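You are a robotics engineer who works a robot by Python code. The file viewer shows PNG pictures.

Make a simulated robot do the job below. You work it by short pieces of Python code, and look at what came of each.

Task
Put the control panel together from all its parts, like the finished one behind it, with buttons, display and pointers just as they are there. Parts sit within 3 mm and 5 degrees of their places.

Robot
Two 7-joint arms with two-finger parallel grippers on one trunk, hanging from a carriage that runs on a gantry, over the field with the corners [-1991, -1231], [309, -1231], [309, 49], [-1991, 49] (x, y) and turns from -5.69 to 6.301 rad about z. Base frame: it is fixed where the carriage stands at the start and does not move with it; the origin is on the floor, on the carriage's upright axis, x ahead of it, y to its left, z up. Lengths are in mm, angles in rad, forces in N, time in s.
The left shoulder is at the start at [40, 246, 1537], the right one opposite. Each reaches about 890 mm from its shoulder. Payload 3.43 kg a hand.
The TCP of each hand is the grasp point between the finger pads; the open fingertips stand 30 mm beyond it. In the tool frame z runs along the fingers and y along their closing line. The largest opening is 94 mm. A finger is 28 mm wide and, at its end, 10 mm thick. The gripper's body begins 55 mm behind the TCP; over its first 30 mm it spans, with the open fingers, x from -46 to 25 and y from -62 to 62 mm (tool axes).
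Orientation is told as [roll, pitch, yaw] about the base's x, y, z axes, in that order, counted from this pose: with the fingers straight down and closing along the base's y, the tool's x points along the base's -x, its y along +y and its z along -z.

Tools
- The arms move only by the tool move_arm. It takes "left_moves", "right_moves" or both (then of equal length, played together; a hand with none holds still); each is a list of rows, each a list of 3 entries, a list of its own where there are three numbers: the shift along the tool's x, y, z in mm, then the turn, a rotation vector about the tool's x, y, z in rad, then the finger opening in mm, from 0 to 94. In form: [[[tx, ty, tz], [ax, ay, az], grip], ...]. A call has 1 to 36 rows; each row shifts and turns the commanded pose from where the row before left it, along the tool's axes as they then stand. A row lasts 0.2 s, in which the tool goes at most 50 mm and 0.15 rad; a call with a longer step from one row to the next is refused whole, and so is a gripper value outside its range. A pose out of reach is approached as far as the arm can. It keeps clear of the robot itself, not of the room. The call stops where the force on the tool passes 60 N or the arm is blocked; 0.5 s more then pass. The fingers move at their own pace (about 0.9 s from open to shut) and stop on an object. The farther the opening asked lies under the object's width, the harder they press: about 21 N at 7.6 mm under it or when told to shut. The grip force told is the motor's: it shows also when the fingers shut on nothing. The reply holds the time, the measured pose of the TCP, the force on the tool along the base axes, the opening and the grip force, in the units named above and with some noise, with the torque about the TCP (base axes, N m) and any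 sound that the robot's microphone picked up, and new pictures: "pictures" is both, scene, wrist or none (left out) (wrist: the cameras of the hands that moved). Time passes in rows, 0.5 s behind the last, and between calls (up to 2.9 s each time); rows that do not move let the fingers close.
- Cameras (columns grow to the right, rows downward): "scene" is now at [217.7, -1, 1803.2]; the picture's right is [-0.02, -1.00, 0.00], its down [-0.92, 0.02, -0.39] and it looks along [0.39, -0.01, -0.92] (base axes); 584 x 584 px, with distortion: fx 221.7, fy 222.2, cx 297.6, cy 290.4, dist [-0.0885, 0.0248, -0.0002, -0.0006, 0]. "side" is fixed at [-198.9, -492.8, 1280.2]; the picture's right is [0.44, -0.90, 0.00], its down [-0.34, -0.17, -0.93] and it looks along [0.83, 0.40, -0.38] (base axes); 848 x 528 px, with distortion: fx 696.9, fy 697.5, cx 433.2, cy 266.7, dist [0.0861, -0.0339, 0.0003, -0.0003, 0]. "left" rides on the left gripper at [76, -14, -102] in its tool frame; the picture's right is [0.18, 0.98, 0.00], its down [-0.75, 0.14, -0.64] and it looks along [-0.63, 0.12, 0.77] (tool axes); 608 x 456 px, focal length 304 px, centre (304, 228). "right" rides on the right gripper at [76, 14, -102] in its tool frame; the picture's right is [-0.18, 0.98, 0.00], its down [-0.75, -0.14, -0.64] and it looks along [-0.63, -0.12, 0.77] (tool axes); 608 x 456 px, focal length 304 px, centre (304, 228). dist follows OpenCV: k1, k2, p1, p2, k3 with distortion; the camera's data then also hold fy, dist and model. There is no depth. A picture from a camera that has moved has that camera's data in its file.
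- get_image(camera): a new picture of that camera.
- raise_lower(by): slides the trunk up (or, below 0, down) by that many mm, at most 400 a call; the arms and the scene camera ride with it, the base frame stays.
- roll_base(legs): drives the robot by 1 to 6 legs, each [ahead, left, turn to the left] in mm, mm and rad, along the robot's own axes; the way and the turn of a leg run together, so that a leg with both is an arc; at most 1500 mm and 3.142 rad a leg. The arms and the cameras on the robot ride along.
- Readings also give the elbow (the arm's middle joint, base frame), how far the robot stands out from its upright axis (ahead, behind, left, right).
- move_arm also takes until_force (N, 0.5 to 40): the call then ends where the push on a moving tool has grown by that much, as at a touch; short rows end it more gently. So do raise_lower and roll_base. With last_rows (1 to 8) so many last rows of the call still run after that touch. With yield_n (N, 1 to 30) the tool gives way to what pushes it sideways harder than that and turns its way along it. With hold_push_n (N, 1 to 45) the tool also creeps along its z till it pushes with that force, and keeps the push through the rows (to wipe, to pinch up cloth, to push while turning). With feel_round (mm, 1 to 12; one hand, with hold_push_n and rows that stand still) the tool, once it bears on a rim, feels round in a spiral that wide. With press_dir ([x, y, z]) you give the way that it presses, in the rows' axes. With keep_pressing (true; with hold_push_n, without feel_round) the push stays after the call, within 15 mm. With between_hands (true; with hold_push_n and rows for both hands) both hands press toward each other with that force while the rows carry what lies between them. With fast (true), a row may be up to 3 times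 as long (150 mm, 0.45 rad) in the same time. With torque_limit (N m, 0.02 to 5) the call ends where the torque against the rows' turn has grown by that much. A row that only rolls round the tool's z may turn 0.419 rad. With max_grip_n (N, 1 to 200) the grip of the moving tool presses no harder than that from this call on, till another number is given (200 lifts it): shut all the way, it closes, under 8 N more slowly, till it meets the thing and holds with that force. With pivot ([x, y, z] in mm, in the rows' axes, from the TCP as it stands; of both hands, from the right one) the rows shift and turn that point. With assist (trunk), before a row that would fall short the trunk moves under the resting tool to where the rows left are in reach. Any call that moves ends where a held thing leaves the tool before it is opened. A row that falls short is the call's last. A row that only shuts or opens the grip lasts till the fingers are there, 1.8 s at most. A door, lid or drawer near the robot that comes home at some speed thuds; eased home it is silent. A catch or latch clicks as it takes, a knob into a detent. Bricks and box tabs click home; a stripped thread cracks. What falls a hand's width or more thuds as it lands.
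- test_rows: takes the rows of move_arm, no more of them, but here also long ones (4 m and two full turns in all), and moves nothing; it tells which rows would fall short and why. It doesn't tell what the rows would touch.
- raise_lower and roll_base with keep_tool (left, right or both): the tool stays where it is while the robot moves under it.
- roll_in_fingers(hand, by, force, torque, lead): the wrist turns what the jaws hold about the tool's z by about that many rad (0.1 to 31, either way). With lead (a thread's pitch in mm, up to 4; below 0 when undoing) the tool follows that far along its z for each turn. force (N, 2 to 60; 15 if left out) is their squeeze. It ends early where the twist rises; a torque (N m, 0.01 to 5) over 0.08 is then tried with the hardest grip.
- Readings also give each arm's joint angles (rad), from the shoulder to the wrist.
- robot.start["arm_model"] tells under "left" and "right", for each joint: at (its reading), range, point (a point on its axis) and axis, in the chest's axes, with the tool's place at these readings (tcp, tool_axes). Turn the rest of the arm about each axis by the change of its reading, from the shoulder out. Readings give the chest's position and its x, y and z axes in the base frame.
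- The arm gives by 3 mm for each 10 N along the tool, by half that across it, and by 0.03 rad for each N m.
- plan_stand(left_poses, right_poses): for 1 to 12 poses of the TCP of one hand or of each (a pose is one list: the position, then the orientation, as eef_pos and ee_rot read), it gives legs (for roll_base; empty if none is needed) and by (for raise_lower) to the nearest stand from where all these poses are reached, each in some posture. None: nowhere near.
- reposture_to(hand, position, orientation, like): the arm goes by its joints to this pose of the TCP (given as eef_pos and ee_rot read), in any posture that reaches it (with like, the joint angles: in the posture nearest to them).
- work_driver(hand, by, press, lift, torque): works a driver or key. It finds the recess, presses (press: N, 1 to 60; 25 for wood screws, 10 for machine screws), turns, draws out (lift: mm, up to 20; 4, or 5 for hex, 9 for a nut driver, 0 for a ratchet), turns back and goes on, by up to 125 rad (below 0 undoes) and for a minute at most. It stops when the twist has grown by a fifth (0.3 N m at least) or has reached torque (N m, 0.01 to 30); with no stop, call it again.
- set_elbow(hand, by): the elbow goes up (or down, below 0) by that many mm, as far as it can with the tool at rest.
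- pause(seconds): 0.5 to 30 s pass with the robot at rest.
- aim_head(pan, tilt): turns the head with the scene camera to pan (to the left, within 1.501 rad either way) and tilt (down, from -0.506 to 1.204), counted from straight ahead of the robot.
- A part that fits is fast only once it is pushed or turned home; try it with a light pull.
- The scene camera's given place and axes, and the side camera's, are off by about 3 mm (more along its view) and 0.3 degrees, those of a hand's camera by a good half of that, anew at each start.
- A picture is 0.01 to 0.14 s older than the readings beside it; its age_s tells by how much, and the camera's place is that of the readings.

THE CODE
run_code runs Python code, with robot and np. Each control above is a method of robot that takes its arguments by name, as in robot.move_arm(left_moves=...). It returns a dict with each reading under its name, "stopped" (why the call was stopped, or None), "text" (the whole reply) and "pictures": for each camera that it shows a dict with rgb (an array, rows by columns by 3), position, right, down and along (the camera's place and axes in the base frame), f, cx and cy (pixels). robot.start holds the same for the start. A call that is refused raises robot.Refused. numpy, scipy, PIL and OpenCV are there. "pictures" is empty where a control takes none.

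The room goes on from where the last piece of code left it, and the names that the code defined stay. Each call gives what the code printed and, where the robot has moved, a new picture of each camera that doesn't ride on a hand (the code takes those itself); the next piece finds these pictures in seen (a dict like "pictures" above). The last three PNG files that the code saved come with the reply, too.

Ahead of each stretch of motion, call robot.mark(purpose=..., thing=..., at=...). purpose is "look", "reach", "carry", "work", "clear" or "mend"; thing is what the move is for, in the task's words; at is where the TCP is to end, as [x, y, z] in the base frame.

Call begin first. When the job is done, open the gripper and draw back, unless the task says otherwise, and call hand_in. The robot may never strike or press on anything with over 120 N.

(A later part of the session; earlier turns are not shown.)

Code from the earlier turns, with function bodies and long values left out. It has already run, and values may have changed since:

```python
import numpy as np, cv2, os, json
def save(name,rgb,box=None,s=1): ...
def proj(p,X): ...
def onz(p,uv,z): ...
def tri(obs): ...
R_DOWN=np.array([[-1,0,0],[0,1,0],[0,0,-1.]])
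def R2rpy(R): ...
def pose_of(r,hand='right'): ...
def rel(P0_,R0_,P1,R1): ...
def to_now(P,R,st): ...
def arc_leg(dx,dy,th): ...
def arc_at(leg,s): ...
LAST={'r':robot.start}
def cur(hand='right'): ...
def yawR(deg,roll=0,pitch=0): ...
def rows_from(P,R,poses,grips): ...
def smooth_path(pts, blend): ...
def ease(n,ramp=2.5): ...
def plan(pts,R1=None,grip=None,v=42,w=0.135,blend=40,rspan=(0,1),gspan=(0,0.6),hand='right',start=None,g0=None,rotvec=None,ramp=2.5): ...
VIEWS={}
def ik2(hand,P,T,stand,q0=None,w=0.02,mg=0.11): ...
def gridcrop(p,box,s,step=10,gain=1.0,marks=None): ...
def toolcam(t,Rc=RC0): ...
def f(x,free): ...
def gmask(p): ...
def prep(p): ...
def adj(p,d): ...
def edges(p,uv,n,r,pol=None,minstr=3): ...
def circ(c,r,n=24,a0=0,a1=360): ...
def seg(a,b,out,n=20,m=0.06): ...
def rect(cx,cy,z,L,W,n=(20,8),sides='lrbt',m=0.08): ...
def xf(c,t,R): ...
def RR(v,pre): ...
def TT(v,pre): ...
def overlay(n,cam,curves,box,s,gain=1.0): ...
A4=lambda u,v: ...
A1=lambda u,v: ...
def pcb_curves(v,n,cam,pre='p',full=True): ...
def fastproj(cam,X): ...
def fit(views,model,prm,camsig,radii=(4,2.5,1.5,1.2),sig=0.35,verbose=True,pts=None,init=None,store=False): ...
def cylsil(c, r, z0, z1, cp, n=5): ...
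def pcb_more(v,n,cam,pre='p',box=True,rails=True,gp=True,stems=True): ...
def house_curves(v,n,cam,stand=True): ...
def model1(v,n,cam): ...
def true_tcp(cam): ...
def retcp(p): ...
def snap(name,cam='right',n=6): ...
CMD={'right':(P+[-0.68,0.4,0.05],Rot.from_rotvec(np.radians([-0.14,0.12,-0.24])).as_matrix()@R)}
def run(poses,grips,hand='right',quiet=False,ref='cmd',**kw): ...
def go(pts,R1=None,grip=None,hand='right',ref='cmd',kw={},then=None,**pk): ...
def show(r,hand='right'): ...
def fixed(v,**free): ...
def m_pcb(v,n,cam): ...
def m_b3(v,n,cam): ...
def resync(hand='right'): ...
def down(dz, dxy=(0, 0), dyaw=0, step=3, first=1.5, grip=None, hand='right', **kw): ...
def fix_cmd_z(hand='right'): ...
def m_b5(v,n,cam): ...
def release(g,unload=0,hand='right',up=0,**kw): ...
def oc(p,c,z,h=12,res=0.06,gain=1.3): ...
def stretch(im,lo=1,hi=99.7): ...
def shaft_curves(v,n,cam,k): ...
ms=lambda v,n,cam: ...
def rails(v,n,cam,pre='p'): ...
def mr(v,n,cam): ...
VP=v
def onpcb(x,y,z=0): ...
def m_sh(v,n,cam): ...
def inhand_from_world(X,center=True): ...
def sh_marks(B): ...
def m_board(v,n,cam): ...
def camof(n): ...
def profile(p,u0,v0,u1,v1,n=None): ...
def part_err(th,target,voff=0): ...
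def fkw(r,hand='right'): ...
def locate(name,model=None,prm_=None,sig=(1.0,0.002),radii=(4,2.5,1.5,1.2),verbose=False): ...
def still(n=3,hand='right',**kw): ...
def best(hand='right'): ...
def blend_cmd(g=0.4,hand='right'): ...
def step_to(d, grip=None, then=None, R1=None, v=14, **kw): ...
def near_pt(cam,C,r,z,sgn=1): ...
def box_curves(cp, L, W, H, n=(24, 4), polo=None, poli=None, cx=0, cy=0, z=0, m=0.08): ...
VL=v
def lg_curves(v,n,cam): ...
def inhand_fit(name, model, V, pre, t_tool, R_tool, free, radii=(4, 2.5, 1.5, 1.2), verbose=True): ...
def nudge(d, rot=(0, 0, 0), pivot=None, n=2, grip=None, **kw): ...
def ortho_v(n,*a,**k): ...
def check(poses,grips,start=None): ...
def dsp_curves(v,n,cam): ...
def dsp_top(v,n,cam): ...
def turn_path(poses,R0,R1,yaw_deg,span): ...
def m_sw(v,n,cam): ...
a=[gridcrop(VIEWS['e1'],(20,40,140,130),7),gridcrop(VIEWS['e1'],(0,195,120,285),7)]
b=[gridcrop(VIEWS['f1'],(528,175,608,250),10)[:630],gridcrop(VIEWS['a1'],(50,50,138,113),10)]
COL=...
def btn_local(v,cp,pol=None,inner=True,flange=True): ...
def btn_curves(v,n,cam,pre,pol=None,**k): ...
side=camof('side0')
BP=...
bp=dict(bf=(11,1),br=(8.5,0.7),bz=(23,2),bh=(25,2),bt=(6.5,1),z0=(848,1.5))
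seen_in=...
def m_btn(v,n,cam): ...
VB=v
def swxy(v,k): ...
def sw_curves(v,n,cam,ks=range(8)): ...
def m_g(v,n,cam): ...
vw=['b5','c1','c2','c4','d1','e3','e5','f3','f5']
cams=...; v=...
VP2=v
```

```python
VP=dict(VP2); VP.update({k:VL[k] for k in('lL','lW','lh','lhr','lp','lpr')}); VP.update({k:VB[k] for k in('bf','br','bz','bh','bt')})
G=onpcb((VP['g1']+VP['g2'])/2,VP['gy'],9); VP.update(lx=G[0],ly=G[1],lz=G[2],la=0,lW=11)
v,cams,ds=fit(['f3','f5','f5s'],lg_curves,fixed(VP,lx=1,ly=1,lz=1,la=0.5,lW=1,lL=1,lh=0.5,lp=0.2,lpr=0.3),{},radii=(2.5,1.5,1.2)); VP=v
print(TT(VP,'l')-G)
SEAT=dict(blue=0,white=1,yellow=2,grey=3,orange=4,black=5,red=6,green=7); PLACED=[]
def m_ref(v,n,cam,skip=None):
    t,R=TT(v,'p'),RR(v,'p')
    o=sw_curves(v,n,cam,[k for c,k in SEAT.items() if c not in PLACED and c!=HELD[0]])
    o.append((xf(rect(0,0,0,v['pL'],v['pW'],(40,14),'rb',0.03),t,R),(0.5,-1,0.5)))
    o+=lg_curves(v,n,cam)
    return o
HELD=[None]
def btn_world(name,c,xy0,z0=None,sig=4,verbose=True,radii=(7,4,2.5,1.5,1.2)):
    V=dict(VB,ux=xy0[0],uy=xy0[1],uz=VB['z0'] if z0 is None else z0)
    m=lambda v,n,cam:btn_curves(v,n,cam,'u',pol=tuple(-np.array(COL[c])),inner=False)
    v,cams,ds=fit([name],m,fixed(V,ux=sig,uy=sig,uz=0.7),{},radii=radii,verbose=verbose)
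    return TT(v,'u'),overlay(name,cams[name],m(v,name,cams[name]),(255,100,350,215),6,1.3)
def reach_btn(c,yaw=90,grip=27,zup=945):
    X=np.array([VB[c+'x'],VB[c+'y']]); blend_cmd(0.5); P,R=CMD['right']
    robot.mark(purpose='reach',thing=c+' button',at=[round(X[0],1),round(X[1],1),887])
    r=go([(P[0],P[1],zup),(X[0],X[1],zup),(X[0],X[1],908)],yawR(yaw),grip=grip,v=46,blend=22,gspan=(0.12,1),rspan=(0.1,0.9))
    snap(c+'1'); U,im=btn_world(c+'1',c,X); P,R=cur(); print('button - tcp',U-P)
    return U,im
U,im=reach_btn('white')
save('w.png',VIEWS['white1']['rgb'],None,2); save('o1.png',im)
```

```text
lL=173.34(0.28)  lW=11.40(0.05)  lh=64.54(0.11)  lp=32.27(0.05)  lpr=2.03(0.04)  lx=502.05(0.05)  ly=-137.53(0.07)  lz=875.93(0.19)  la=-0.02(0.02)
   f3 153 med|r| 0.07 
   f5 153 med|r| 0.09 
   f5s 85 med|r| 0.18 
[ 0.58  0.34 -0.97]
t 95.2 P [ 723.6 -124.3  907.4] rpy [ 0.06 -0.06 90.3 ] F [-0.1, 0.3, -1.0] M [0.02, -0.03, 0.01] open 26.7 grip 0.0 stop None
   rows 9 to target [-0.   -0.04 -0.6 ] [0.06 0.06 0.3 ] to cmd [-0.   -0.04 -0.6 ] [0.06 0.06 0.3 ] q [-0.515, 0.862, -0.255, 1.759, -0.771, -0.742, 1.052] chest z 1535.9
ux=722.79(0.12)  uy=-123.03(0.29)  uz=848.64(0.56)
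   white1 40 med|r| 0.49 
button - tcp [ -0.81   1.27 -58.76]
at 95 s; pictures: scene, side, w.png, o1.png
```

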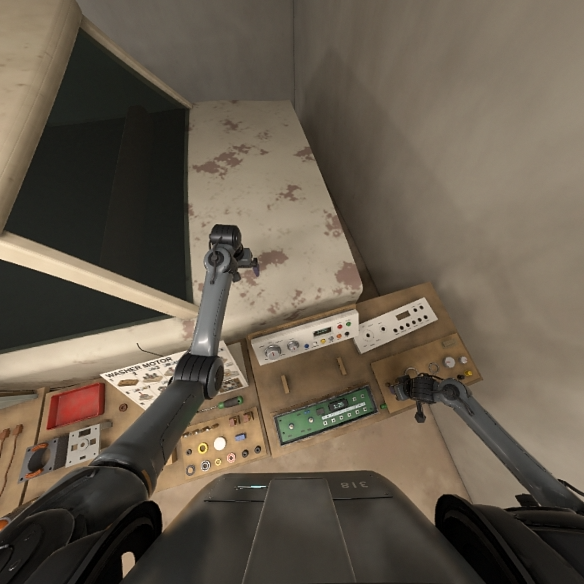

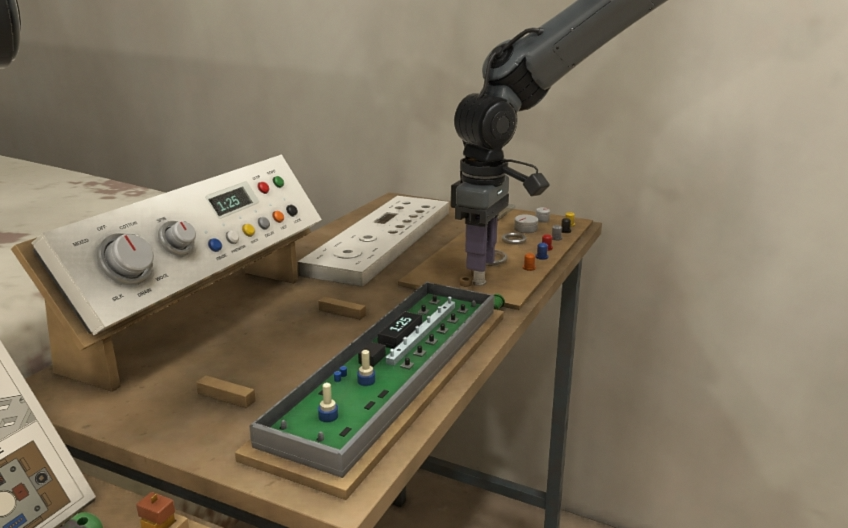

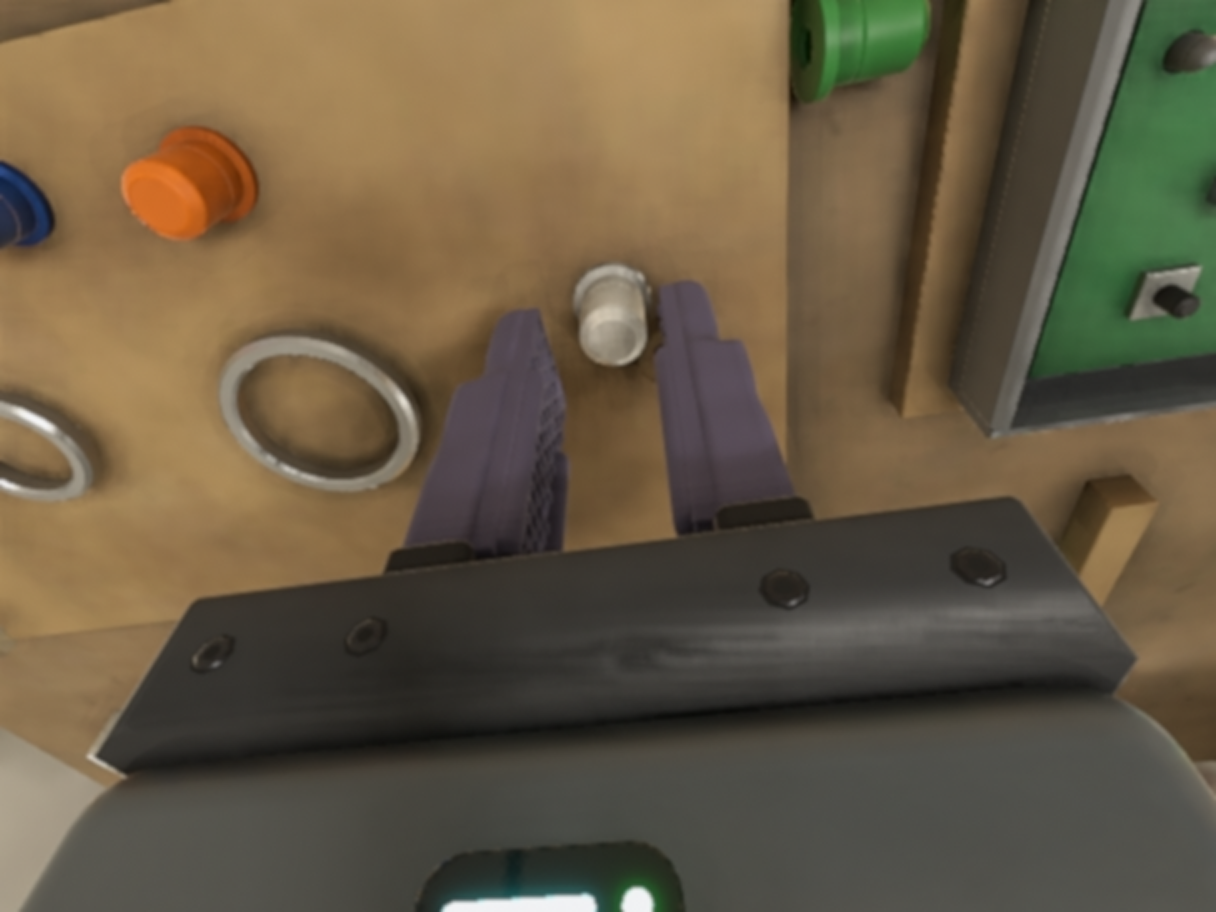

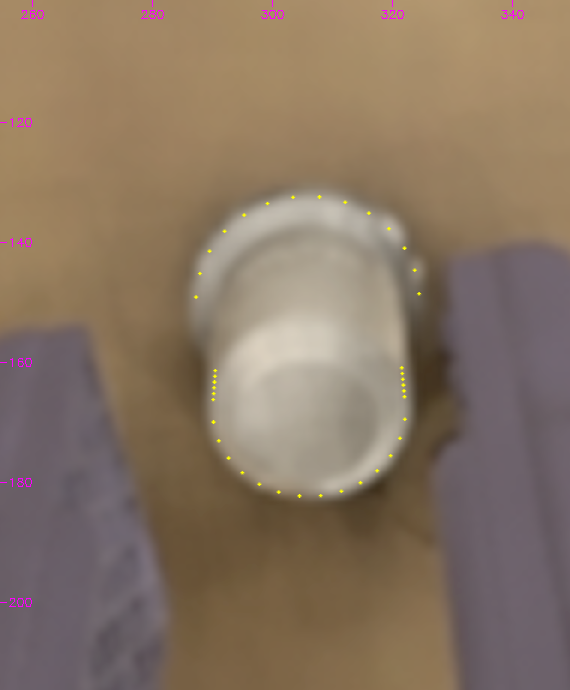

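```python
def btn_inhand(name,c,th0,verbose=True):
    p=VIEWS[name]; prep(p)
    # narrow mask: only what shows between the fingers counts
    m=np.ones((456,608),np.uint8); cv2.fillPoly(m,[np.array([(286,120),(318,120),(315,146),(316,175),(313,200),(313,235),(296,235),(292,200),(288,175),(285,152)],np.int32)],0)
    p2=dict(p); p2['mask']=m>0; VIEWS[name+'h']=p2
    pol=tuple(-np.array(COL[c]))
    def model(v,n,cam):
        t,R=TT(v,'u'),RR(v,'u'); cp=R.T@(cam['position']-t); a=np.degrees(np.arctan2(cp[1],cp[0]))
        o=[(circ((0,0,0.3),v['bf'],14,a-45,a+45),None),(circ((0,0,v['bz']),v['br'],14,a+130,a+230),None)]
        return [(xf(k,t,R),p_) for k,p_ in o]
    t,R_,v,cam=inhand_fit(name+'h',model,VB,'u',th0,R_DOWN.T,dict(x=2,z=0.6),radii=(4,2.5,1.5,1.2),verbose=verbose)
    return t,overlay(name+'h_t',cam,model(v,name,cam),(265,120,345,215),7,1.4)
def grasp_btn(c,U,h=9.8):
    P,R=cur(); Pb=best()[0]; d=np.r_[U[:2]-P[:2],VB['z0']+30+h-Pb[2]]; blend_cmd(0.4)
    r=step_to(d,then=0); HELD[0]=c
    snap(c+'2'); th,im=btn_inhand(c+'2',c,[0,0,best()[0][2]-VB['z0']]); print('in hand',th); return th,im
def carry_btn(c,th,zup=942,hov=14):
    S=onpcb(*swxy(VP,SEAT[c]),0); Rt=yawR(90); T=S+[0,0,hov]-Rt@th; blend_cmd(0.3); P,R=CMD['right']
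    robot.mark(purpose='carry',thing=c+' button',at=(T-[0,0,hov-2.7]).round(1).tolist())
    r=go([(P[0],P[1],zup),(T[0],T[1],zup+4),T],Rt,v=46,blend=18,rspan=(0.1,0.9))
    return S
def btn_err(name,c,th,S):
    Pt_,Rt_=locate(name,m_ref,verbose=True); e=Pt_+Rt_@th-S; print('cap - switch',e,np.degrees(R2rpy(Rt_))); return e
th,im1=grasp_btn('white',U,10.3)
S=carry_btn('white',th)
e=btn_err('white3','white',th,S); th3,im2=btn_inhand('white3','white',th); print(th3)
sd=snap('white3s','side'); q=proj(camof('white3s'),S)
save('o1.png',np.hstack([im1,im2,gridcrop(sd,(q[0]-30,q[1]-50,q[0]+30,q[1]+15),11,gain=1.4)[:665]]))
save('w.png',overlay('white3',camof('white3'),m_ref(VP,'white3',camof('white3')),(0,40,608,280),3))
```

```text
t 96.7 P [ 722.  -122.8  888.3] rpy [ 0.06 -0.06 90.3 ] F [-0.7, 0.0, 0.0] M [-0.01, 0.01, -0.01] open 15.8 grip 21.4 stop None
   rows 3 to target [-0.82 -0.03 -0.15] [0.01 0.05 0.19] to cmd [-0.82 -0.03 -0.15] [0.01 0.05 0.19] q [-0.483, 0.829, -0.295, 1.696, -0.721, -0.737, 0.991] chest z 1535.8
ux=0.64(0.29)  uz=-39.67(0.48)
   white2h_t 21 med|r| 0.50 
in hand [-0.64  0.   39.67]
t 99.1 P [ 452.8 -159.9  921. ] rpy [-0.17 -0.11 89.9 ] F [-0.2, 0.7, -0.2] M [-0.02, -0.02, 0.02] open 15.8 grip 20.8 stop None
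   rows 10 to target [-0.83 -1.51 -0.57] [ 0.11 -0.17 -0.1 ] to cmd [-0.83 -1.51 -0.57] [ 0.11 -0.17 -0.1 ] q [-0.314, 0.686, -1.11, 1.96, 0.033, -1.215, 0.92] chest z 1536.3

   white3 254 med|r| 0.26 [ 0.52  0.05  0.86 -1.19  0.13 -1.08]
cap - switch [-0.13 -1.56 14.2 ] [-0.16 -0.05 89.84]
ux=-0.58(0.25)  uz=-39.27(0.44)
   white3h_t 22 med|r| 0.17 
[ 0.58  0.   39.27]
at 99 s; pictures: scene, side, o1.png, w.png
```

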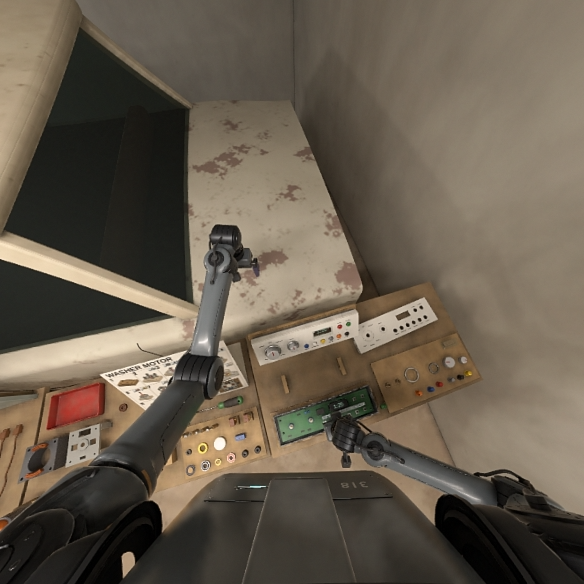

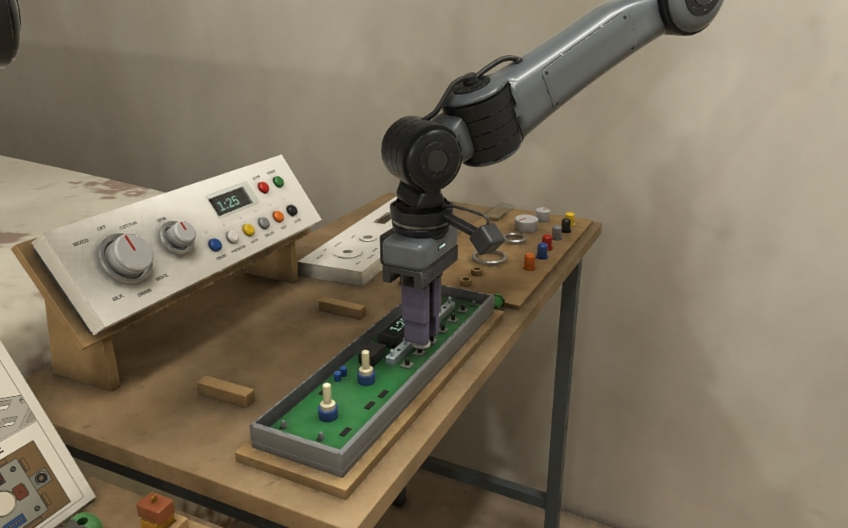

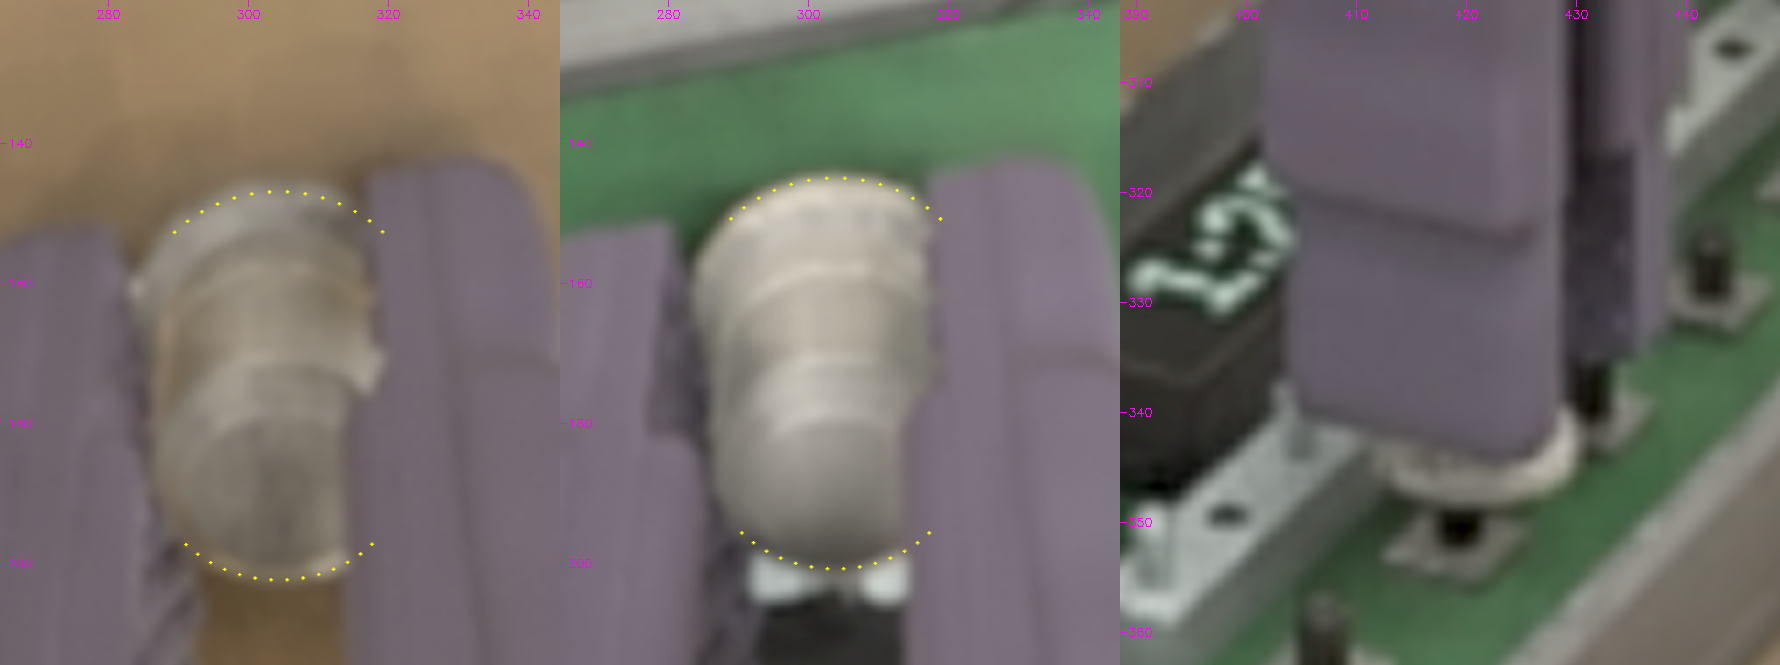

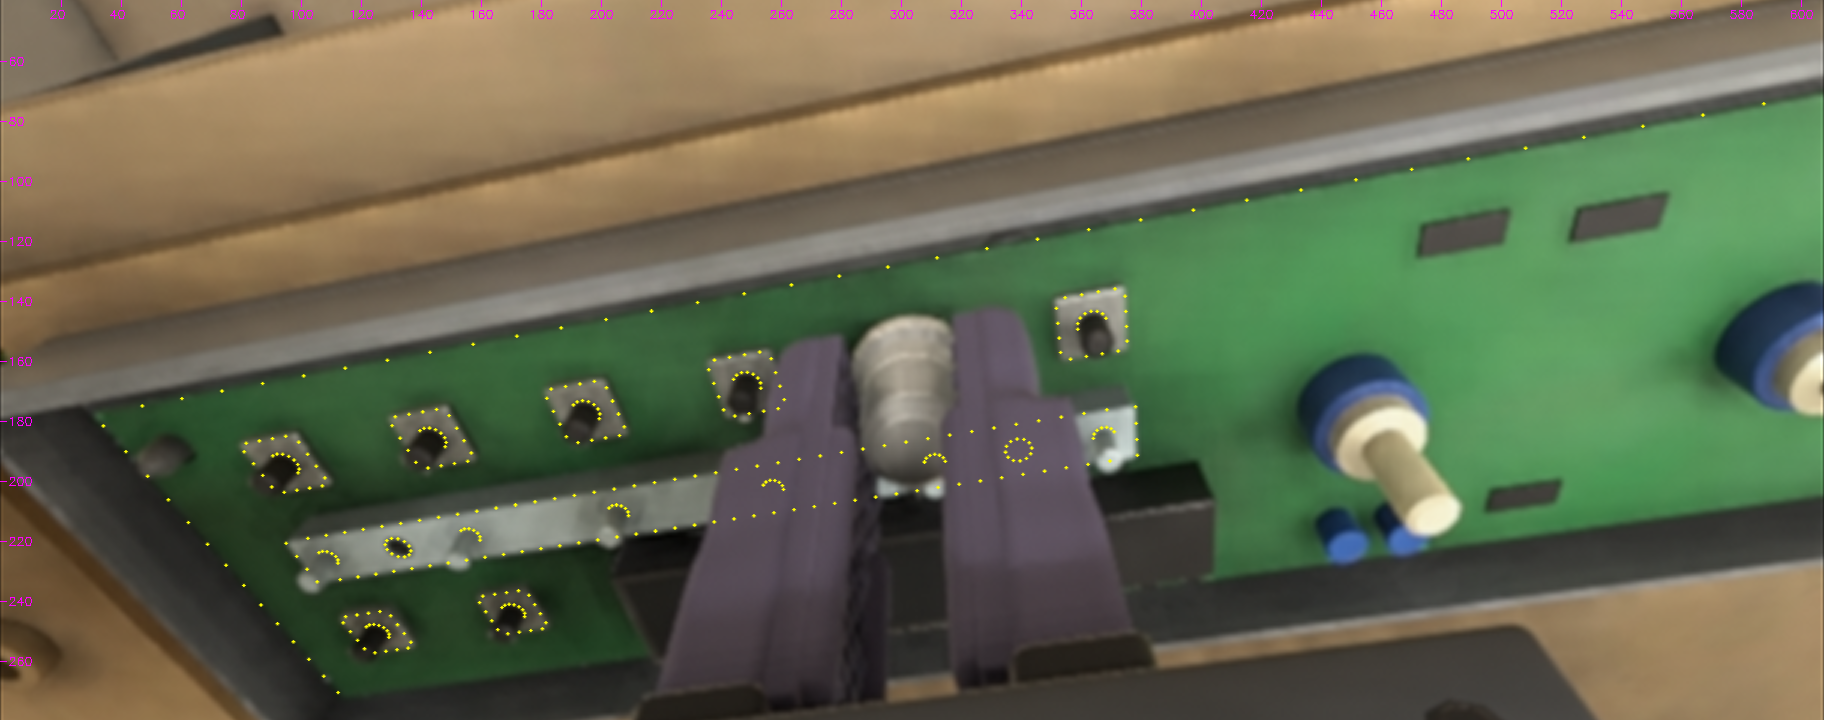

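```python
def seat_btn(c,th,S,e,g=0.85,force=7):
    r=down(e[2]-2.7+3.5,-g*e[:2],step=2.6,first=1.2,until_force=force)
    e=btn_err(c+'4',c,th,S)
    if r['stopped']: fix_cmd_z()
    sd=snap(c+'4s','side'); q=proj(camof(c+'4s'),S)
    return e,np.hstack([gridcrop(VIEWS[c+'4'],(265,120,345,215),7,gain=1.4),gridcrop(sd,(q[0]-30,q[1]-45,q[0]+30,q[1]+20),11,gain=1.4)[:665]])
th=np.array([0.1,0,39.5]); Pt_,Rt_=true_tcp(camof('white3')); e=Pt_+Rt_@th-S; print(e)
e,im=seat_btn('white',th,S,e); save('o1.png',im)
```

```text
[-0.13 -2.31 14.37]
t 101.2 P [ 454.  -156.5  909.7] rpy [-0.06 -0.11 89.9 ] F [-1.1, 0.1, 0.0] M [0.0, 0.0, 0.02] open 15.8 grip 20.7 stop stopped in row 7 (right hand): the force on the tool changed by as much as was asked; the commanded pose now lies on the row's line, as far along as the tool got
   >> stopped in row 7 (right hand): the force on the tool changed by as much as was asked; the commanded pose now lies on the row's line, as far along as the tool got
   rows 7 to target [ 0.26 -0.07  3.3 ] [ 0.11 -0.06 -0.1 ] to cmd [ 0.26 -0.07  3.3 ] [ 0.11 -0.06 -0.1 ] q [-0.316, 0.67, -1.096, 1.922, 0.021, -1.192, 0.916] chest z 1536.2

   white4 253 med|r| 0.28 [-0.28 -1.31  1.41 -1.37 -0.44 -1.75]
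cap - switch [ 0.32 -0.3   3.61] [-0.08 -0.04 89.8 ]
at 101 s; pictures: scene, side, o1.png
```

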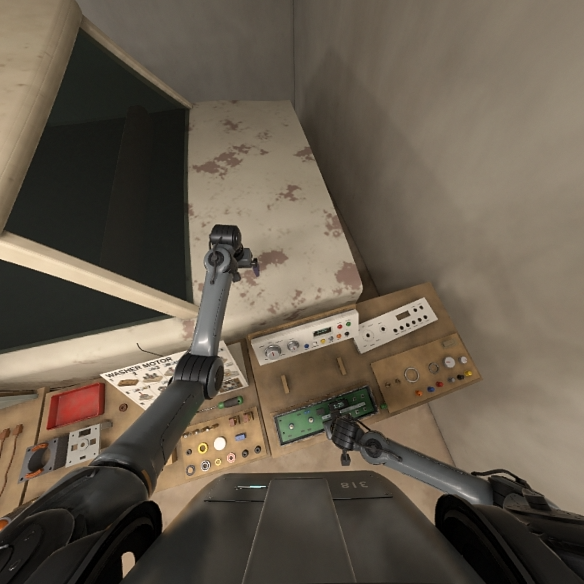

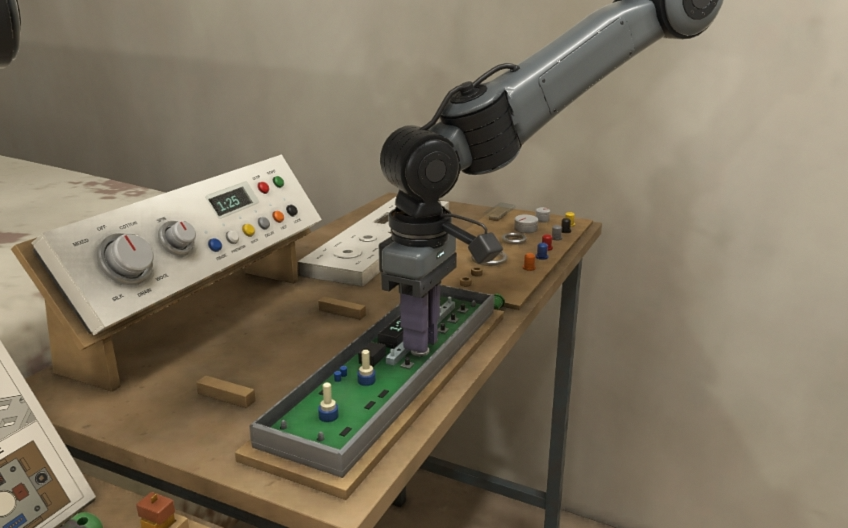

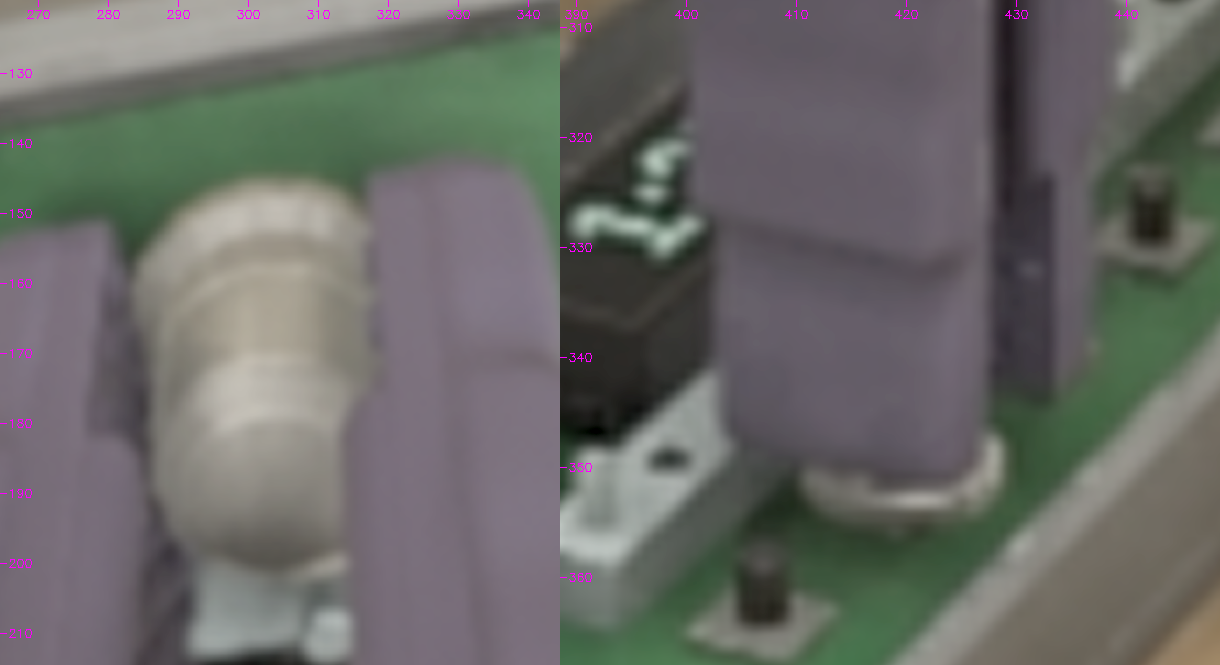

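```python
def let_go(c,g=23):
    P=best()[0]; robot.mark(purpose='clear',thing=c+' button',at=P.round(1).tolist())
    r=run(*release(g),quiet=True); PLACED.append(c); HELD[0]=None
def do_btn(c):
    U,im0=reach_btn(c); P,R=cur(); save('w.png',VIEWS[c+'1']['rgb'],None,1.5); save('o1.png',im0)
    if np.linalg.norm((U-P)[:2])>4.5: print('not where expected'); return False
    return finish_btn(c,U,im0)
def finish_btn(c,U,im0):
    th1,im1=grasp_btn(c,U)
    if not 14.8<LAST['r']['right_opening']<17: print('odd grip'); return False
    S=carry_btn(c,th1); snap(c+'3'); th2,im2=btn_inhand(c+'3',c,th1); th=(th1+th2)/2; print('in hand',th1,th2)
    e=btn_err(c+'3',c,th,S); ST.update(th=th,S=S,e=e)
    pad=lambda im:np.pad(im,((0,max(0,690-im.shape[0])),(0,0),(0,0)))[:690]
    save('o1.png',np.hstack([pad(im0),pad(im1),pad(im2)]))
    if abs(th1[0]-th2[0])>1.8 or np.abs(e[:2]).max()>4.5: print('check first'); return False
    e,im=seat_btn(c,th,S,e); ST['e']=e; save('o2.png',im)
    return e[2]<4.8
ST={}
def on_btn(name,c,X):
    # colour at the expected top of the cap
    q=proj(camof(name),np.r_[X[:2],VB['z0']+22]); return VIEWS[name]['rgb'][int(q[1]),int(q[0])]
let_go('white')
print(do_btn('orange'))
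```

```text
t 104.8 P [ 816.  -174.9  911. ] rpy [ 0.11 -0.11 89.84] F [0.9, 0.7, 0.0] M [0.01, 0.04, 0.0] open 26.5 grip 0.0 stop None
   rows 12 to target [0.63 0.12 3.  ] [ 0.11  0.11 -0.16] to cmd [0.63 0.12 3.  ] [ 0.11  0.11 -0.16] q [-0.632, 1.066, -0.218, 1.644, -0.675, -0.456, 1.037] chest z 1536.1
ux=814.19(0.08)  uy=-174.07(0.26)  uz=848.07(0.52)
   orange1 40 med|r| 0.20 
button - tcp [ -1.81   0.83 -62.93]
t 106.2 P [ 814.7 -175.   885.9] rpy [ 0.06 -0.17 89.84] F [-0.7, -0.1, 0.2] M [-0.03, -0.01, -0.02] open 16.2 grip 21.3 stop None
   rows 3 to target [ 1.   -1.08 -0.09] [ 0.12  0.02 -0.08] to cmd [ 1.   -1.08 -0.09] [ 0.12  0.02 -0.08] q [-0.562, 1.005, -0.269, 1.557, -0.654, -0.457, 0.965] chest z 1536.0
ux=0.56(0.24)  uz=-38.93(0.41)
   orange2h_t 22 med|r| 0.16 
in hand [-0.56  0.   38.93]
t 108.7 P [ 549.3 -159.9  918.6] rpy [ 0.06 -0.17 89.84] F [-0.1, -0.2, -0.3] M [0.0, -0.02, -0.02] open 16.2 grip 21.4 stop None
   rows 10 to target [-0.58 -1.66 -2.23] [ 0.17  0.06 -0.16] to cmd [-0.58 -1.66 -2.23] [ 0.17  0.06 -0.16] q [-0.559, 0.761, -0.642, 1.986, -0.314, -1.063, 0.949] chest z 1535.4
ux=0.14(0.24)  uz=-38.45(0.42)
   orange3h_t 22 med|r| 0.15 
in hand [-0.56  0.   38.93] [-0.14  0.   38.45]

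   orange3 198 med|r| 0.33 [ 0.   -0.34 -0.4  -1.92 -0.92  2.65]
cap - switch [-0.69 -2.33 11.49] [ 0.   -0.06 89.99]
t 110.1 P [ 550.  -158.4  908.6] rpy [-0.06 -0.17 89.84] F [-0.2, -0.5, 3.2] M [-0.05, 0.02, 0.01] open 16.2 grip 20.6 stop None
   rows 6 to target [-0.47 -2.14  0.05] [ 0.17 -0.06 -0.16] to cmd [-0.47 -2.14  0.05] [ 0.17 -0.06 -0.16] q [-0.543, 0.749, -0.654, 1.953, -0.3, -1.049, 0.935] chest z 1535.4

   orange4 186 med|r| 0.33 [ 0.05 -0.1   0.62 -1.48  0.09  2.59]
cap - switch [ 0.   -0.53  2.52] [-0.05 -0.09 89.99]
True
at 110 s; pictures: scene, side, w.png, o1.png, o2.png
```

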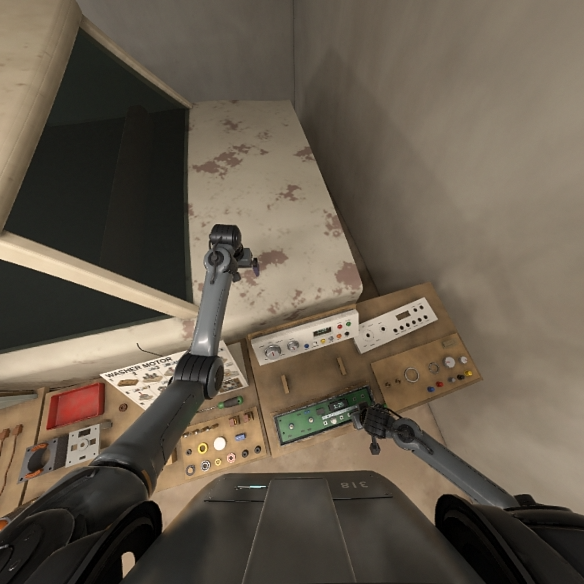

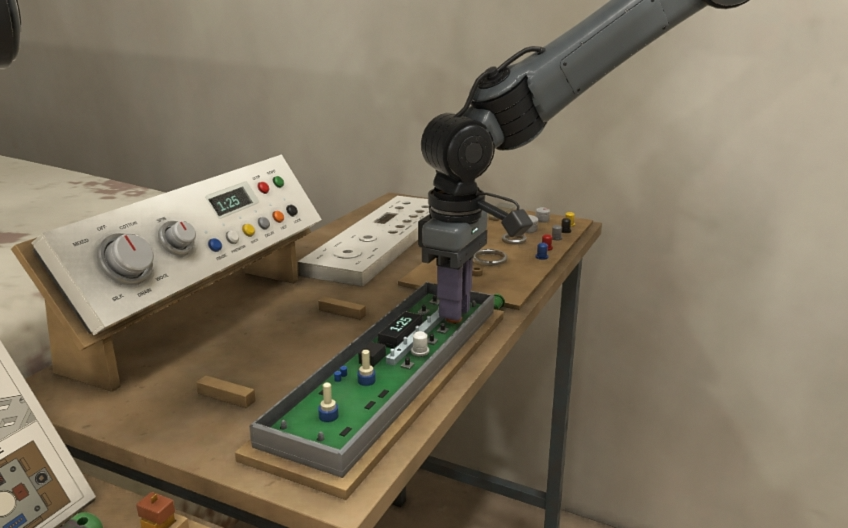

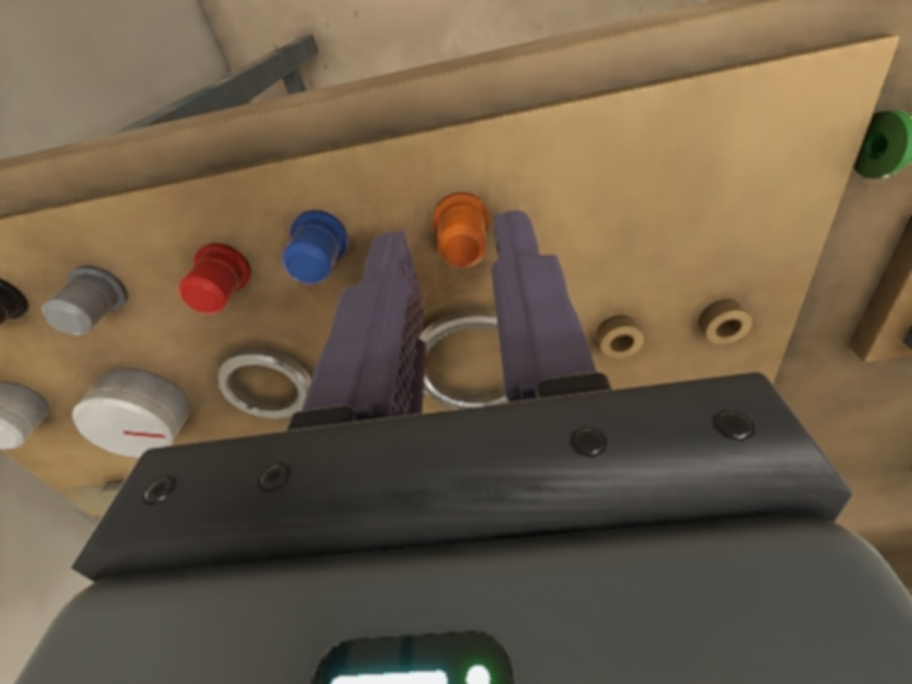

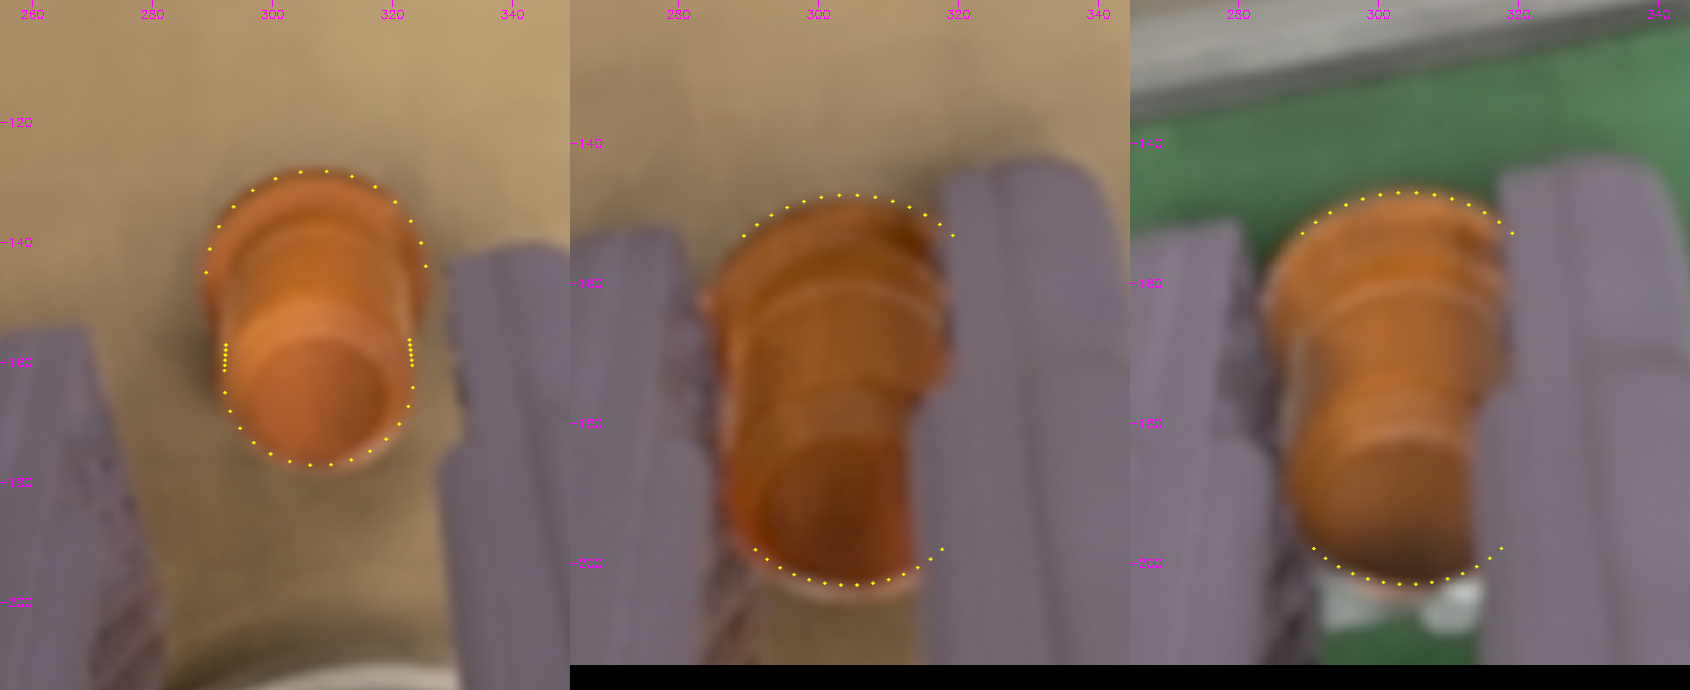

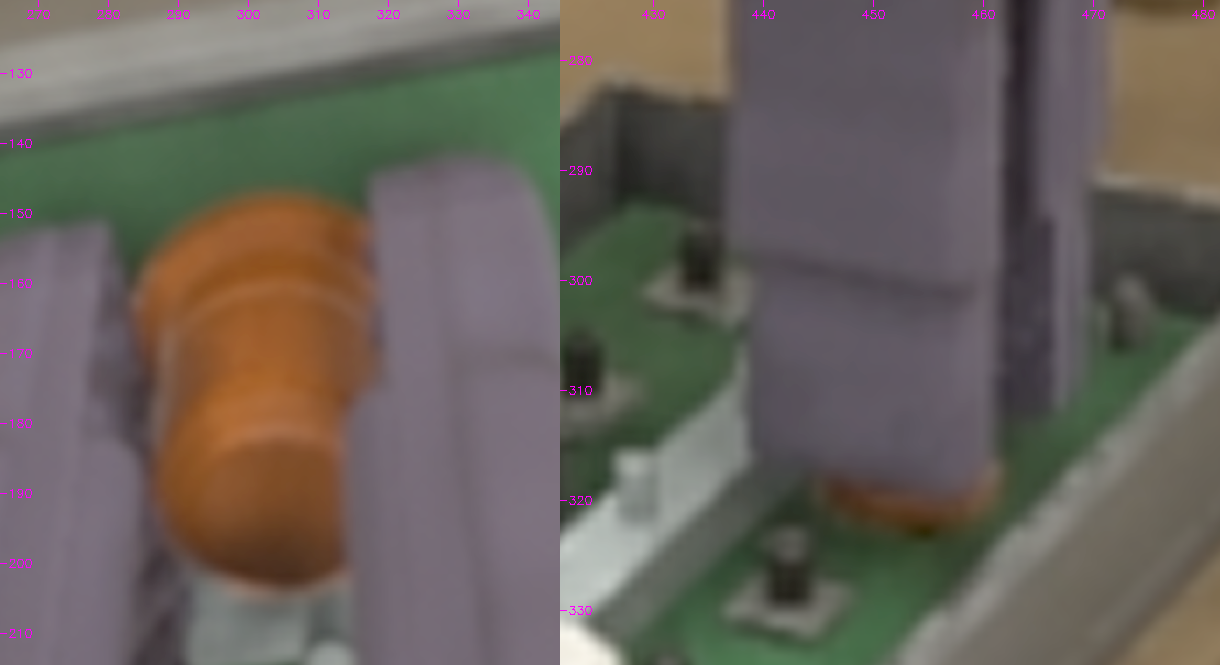

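```python
FF=np.array([0.4,1.7,1.0])
def carry_btn(c,th,zup=942,hov=14):
    S=onpcb(*swxy(VP,SEAT[c]),0); Rt=yawR(90); T=S+[0,0,hov]-Rt@th; blend_cmd(0.3); P,R=CMD['right']
    robot.mark(purpose='carry',thing=c+' button',at=(T-[0,0,hov-2.7]).round(1).tolist())
    T=T+FF
    r=go([(P[0],P[1],zup),(T[0],T[1],zup+5),T],Rt,v=46,blend=18,rspan=(0.1,0.9))
    return S
let_go('orange')
print(do_btn('blue'))
```

```text
t 114.2 P [ 869.7 -178.5  908.5] rpy [-0.11  0.34 90.41] F [-0.9, -0.2, -0.8] M [0.0, 0.0, -0.02] open 27.3 grip 0.1 stop None
   rows 11 to target [-0.76 -0.18  0.5 ] [-0.34 -0.12  0.41] to cmd [-0.76 -0.18  0.5 ] [-0.34 -0.12  0.41] q [-0.59, 1.077, -0.175, 1.504, -0.73, -0.36, 0.955] chest z 1534.0
ux=870.64(0.09)  uy=-177.77(0.26)  uz=847.06(0.53)
   blue1 40 med|r| 0.13 
button - tcp [  0.94   0.73 -61.44]
t 115.7 P [ 868.9 -176.1  887.2] rpy [-0.11  0.34 90.41] F [0.4, 0.6, 0.8] M [-0.02, -0.05, -0.01] open 15.7 grip 20.6 stop None
   rows 3 to target [-2.17  1.29 -0.18] [-0.22 -0.06  0.27] to cmd [-2.17  1.29 -0.18] [-0.22 -0.06  0.27] q [-0.515, 1.021, -0.225, 1.421, -0.717, -0.363, 0.892] chest z 1534.0
ux=-0.59(0.24)  uz=-39.81(0.42)
   blue2h_t 23 med|r| 0.23 
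in hand [ 0.59  0.   39.81]
t 118.9 P [ 421.8 -155.4  922.6] rpy [ 0.17  0.   89.61] F [0.2, 0.0, 0.6] M [0.01, 0.01, -0.02] open 15.8 grip 20.9 stop None
   rows 14 to target [-0.15  0.08 -0.11] [ 0.    0.17 -0.39] to cmd [-0.15  0.08 -0.11] [ 0.    0.17 -0.39] q [-0.272, 0.62, -1.199, 1.936, 0.147, -1.262, 0.862] chest z 1534.0
ux=-0.48(0.26)  uz=-39.98(0.44)
   blue3h_t 23 med|r| 0.32 
in hand [ 0.59  0.   39.81] [ 0.48  0.   39.98]

   blue3 232 med|r| 0.25 [ 0.52 -0.07 -0.87 -0.53 -2.58  2.7 ]
cap - switch [ 0.82  1.73 13.93] [ 0.02  0.03 89.77]
t 121.0 P [ 421.  -157.8  910.3] rpy [ 0.17  0.   89.73] F [0.3, -0.6, 0.7] M [-0.01, -0.03, -0.05] open 15.8 grip 21.3 stop stopped in row 7 (right hand): the force on the tool changed by as much as was asked; the commanded pose now lies on the row's line, as far along as the tool got
   >> stopped in row 7 (right hand): the force on the tool changed by as much as was asked; the commanded pose now lies on the row's line, as far along as the tool got
   rows 7 to target [-0.25 -0.85  2.32] [ 0.    0.17 -0.27] to cmd [-0.25 -0.85  2.32] [ 0.    0.17 -0.27] q [-0.257, 0.613, -1.21, 1.89, 0.115, -1.229, 0.901] chest z 1535.9

   blue4 228 med|r| 0.24 [ 0.94  1.26 -0.98  0.06 -1.93 -0.2 ]
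cap - switch [0.56 0.7  1.56] [ 0.06 -0.   89.71]
True
at 121 s; pictures: scene, side, w.png, o1.png, o2.png
```

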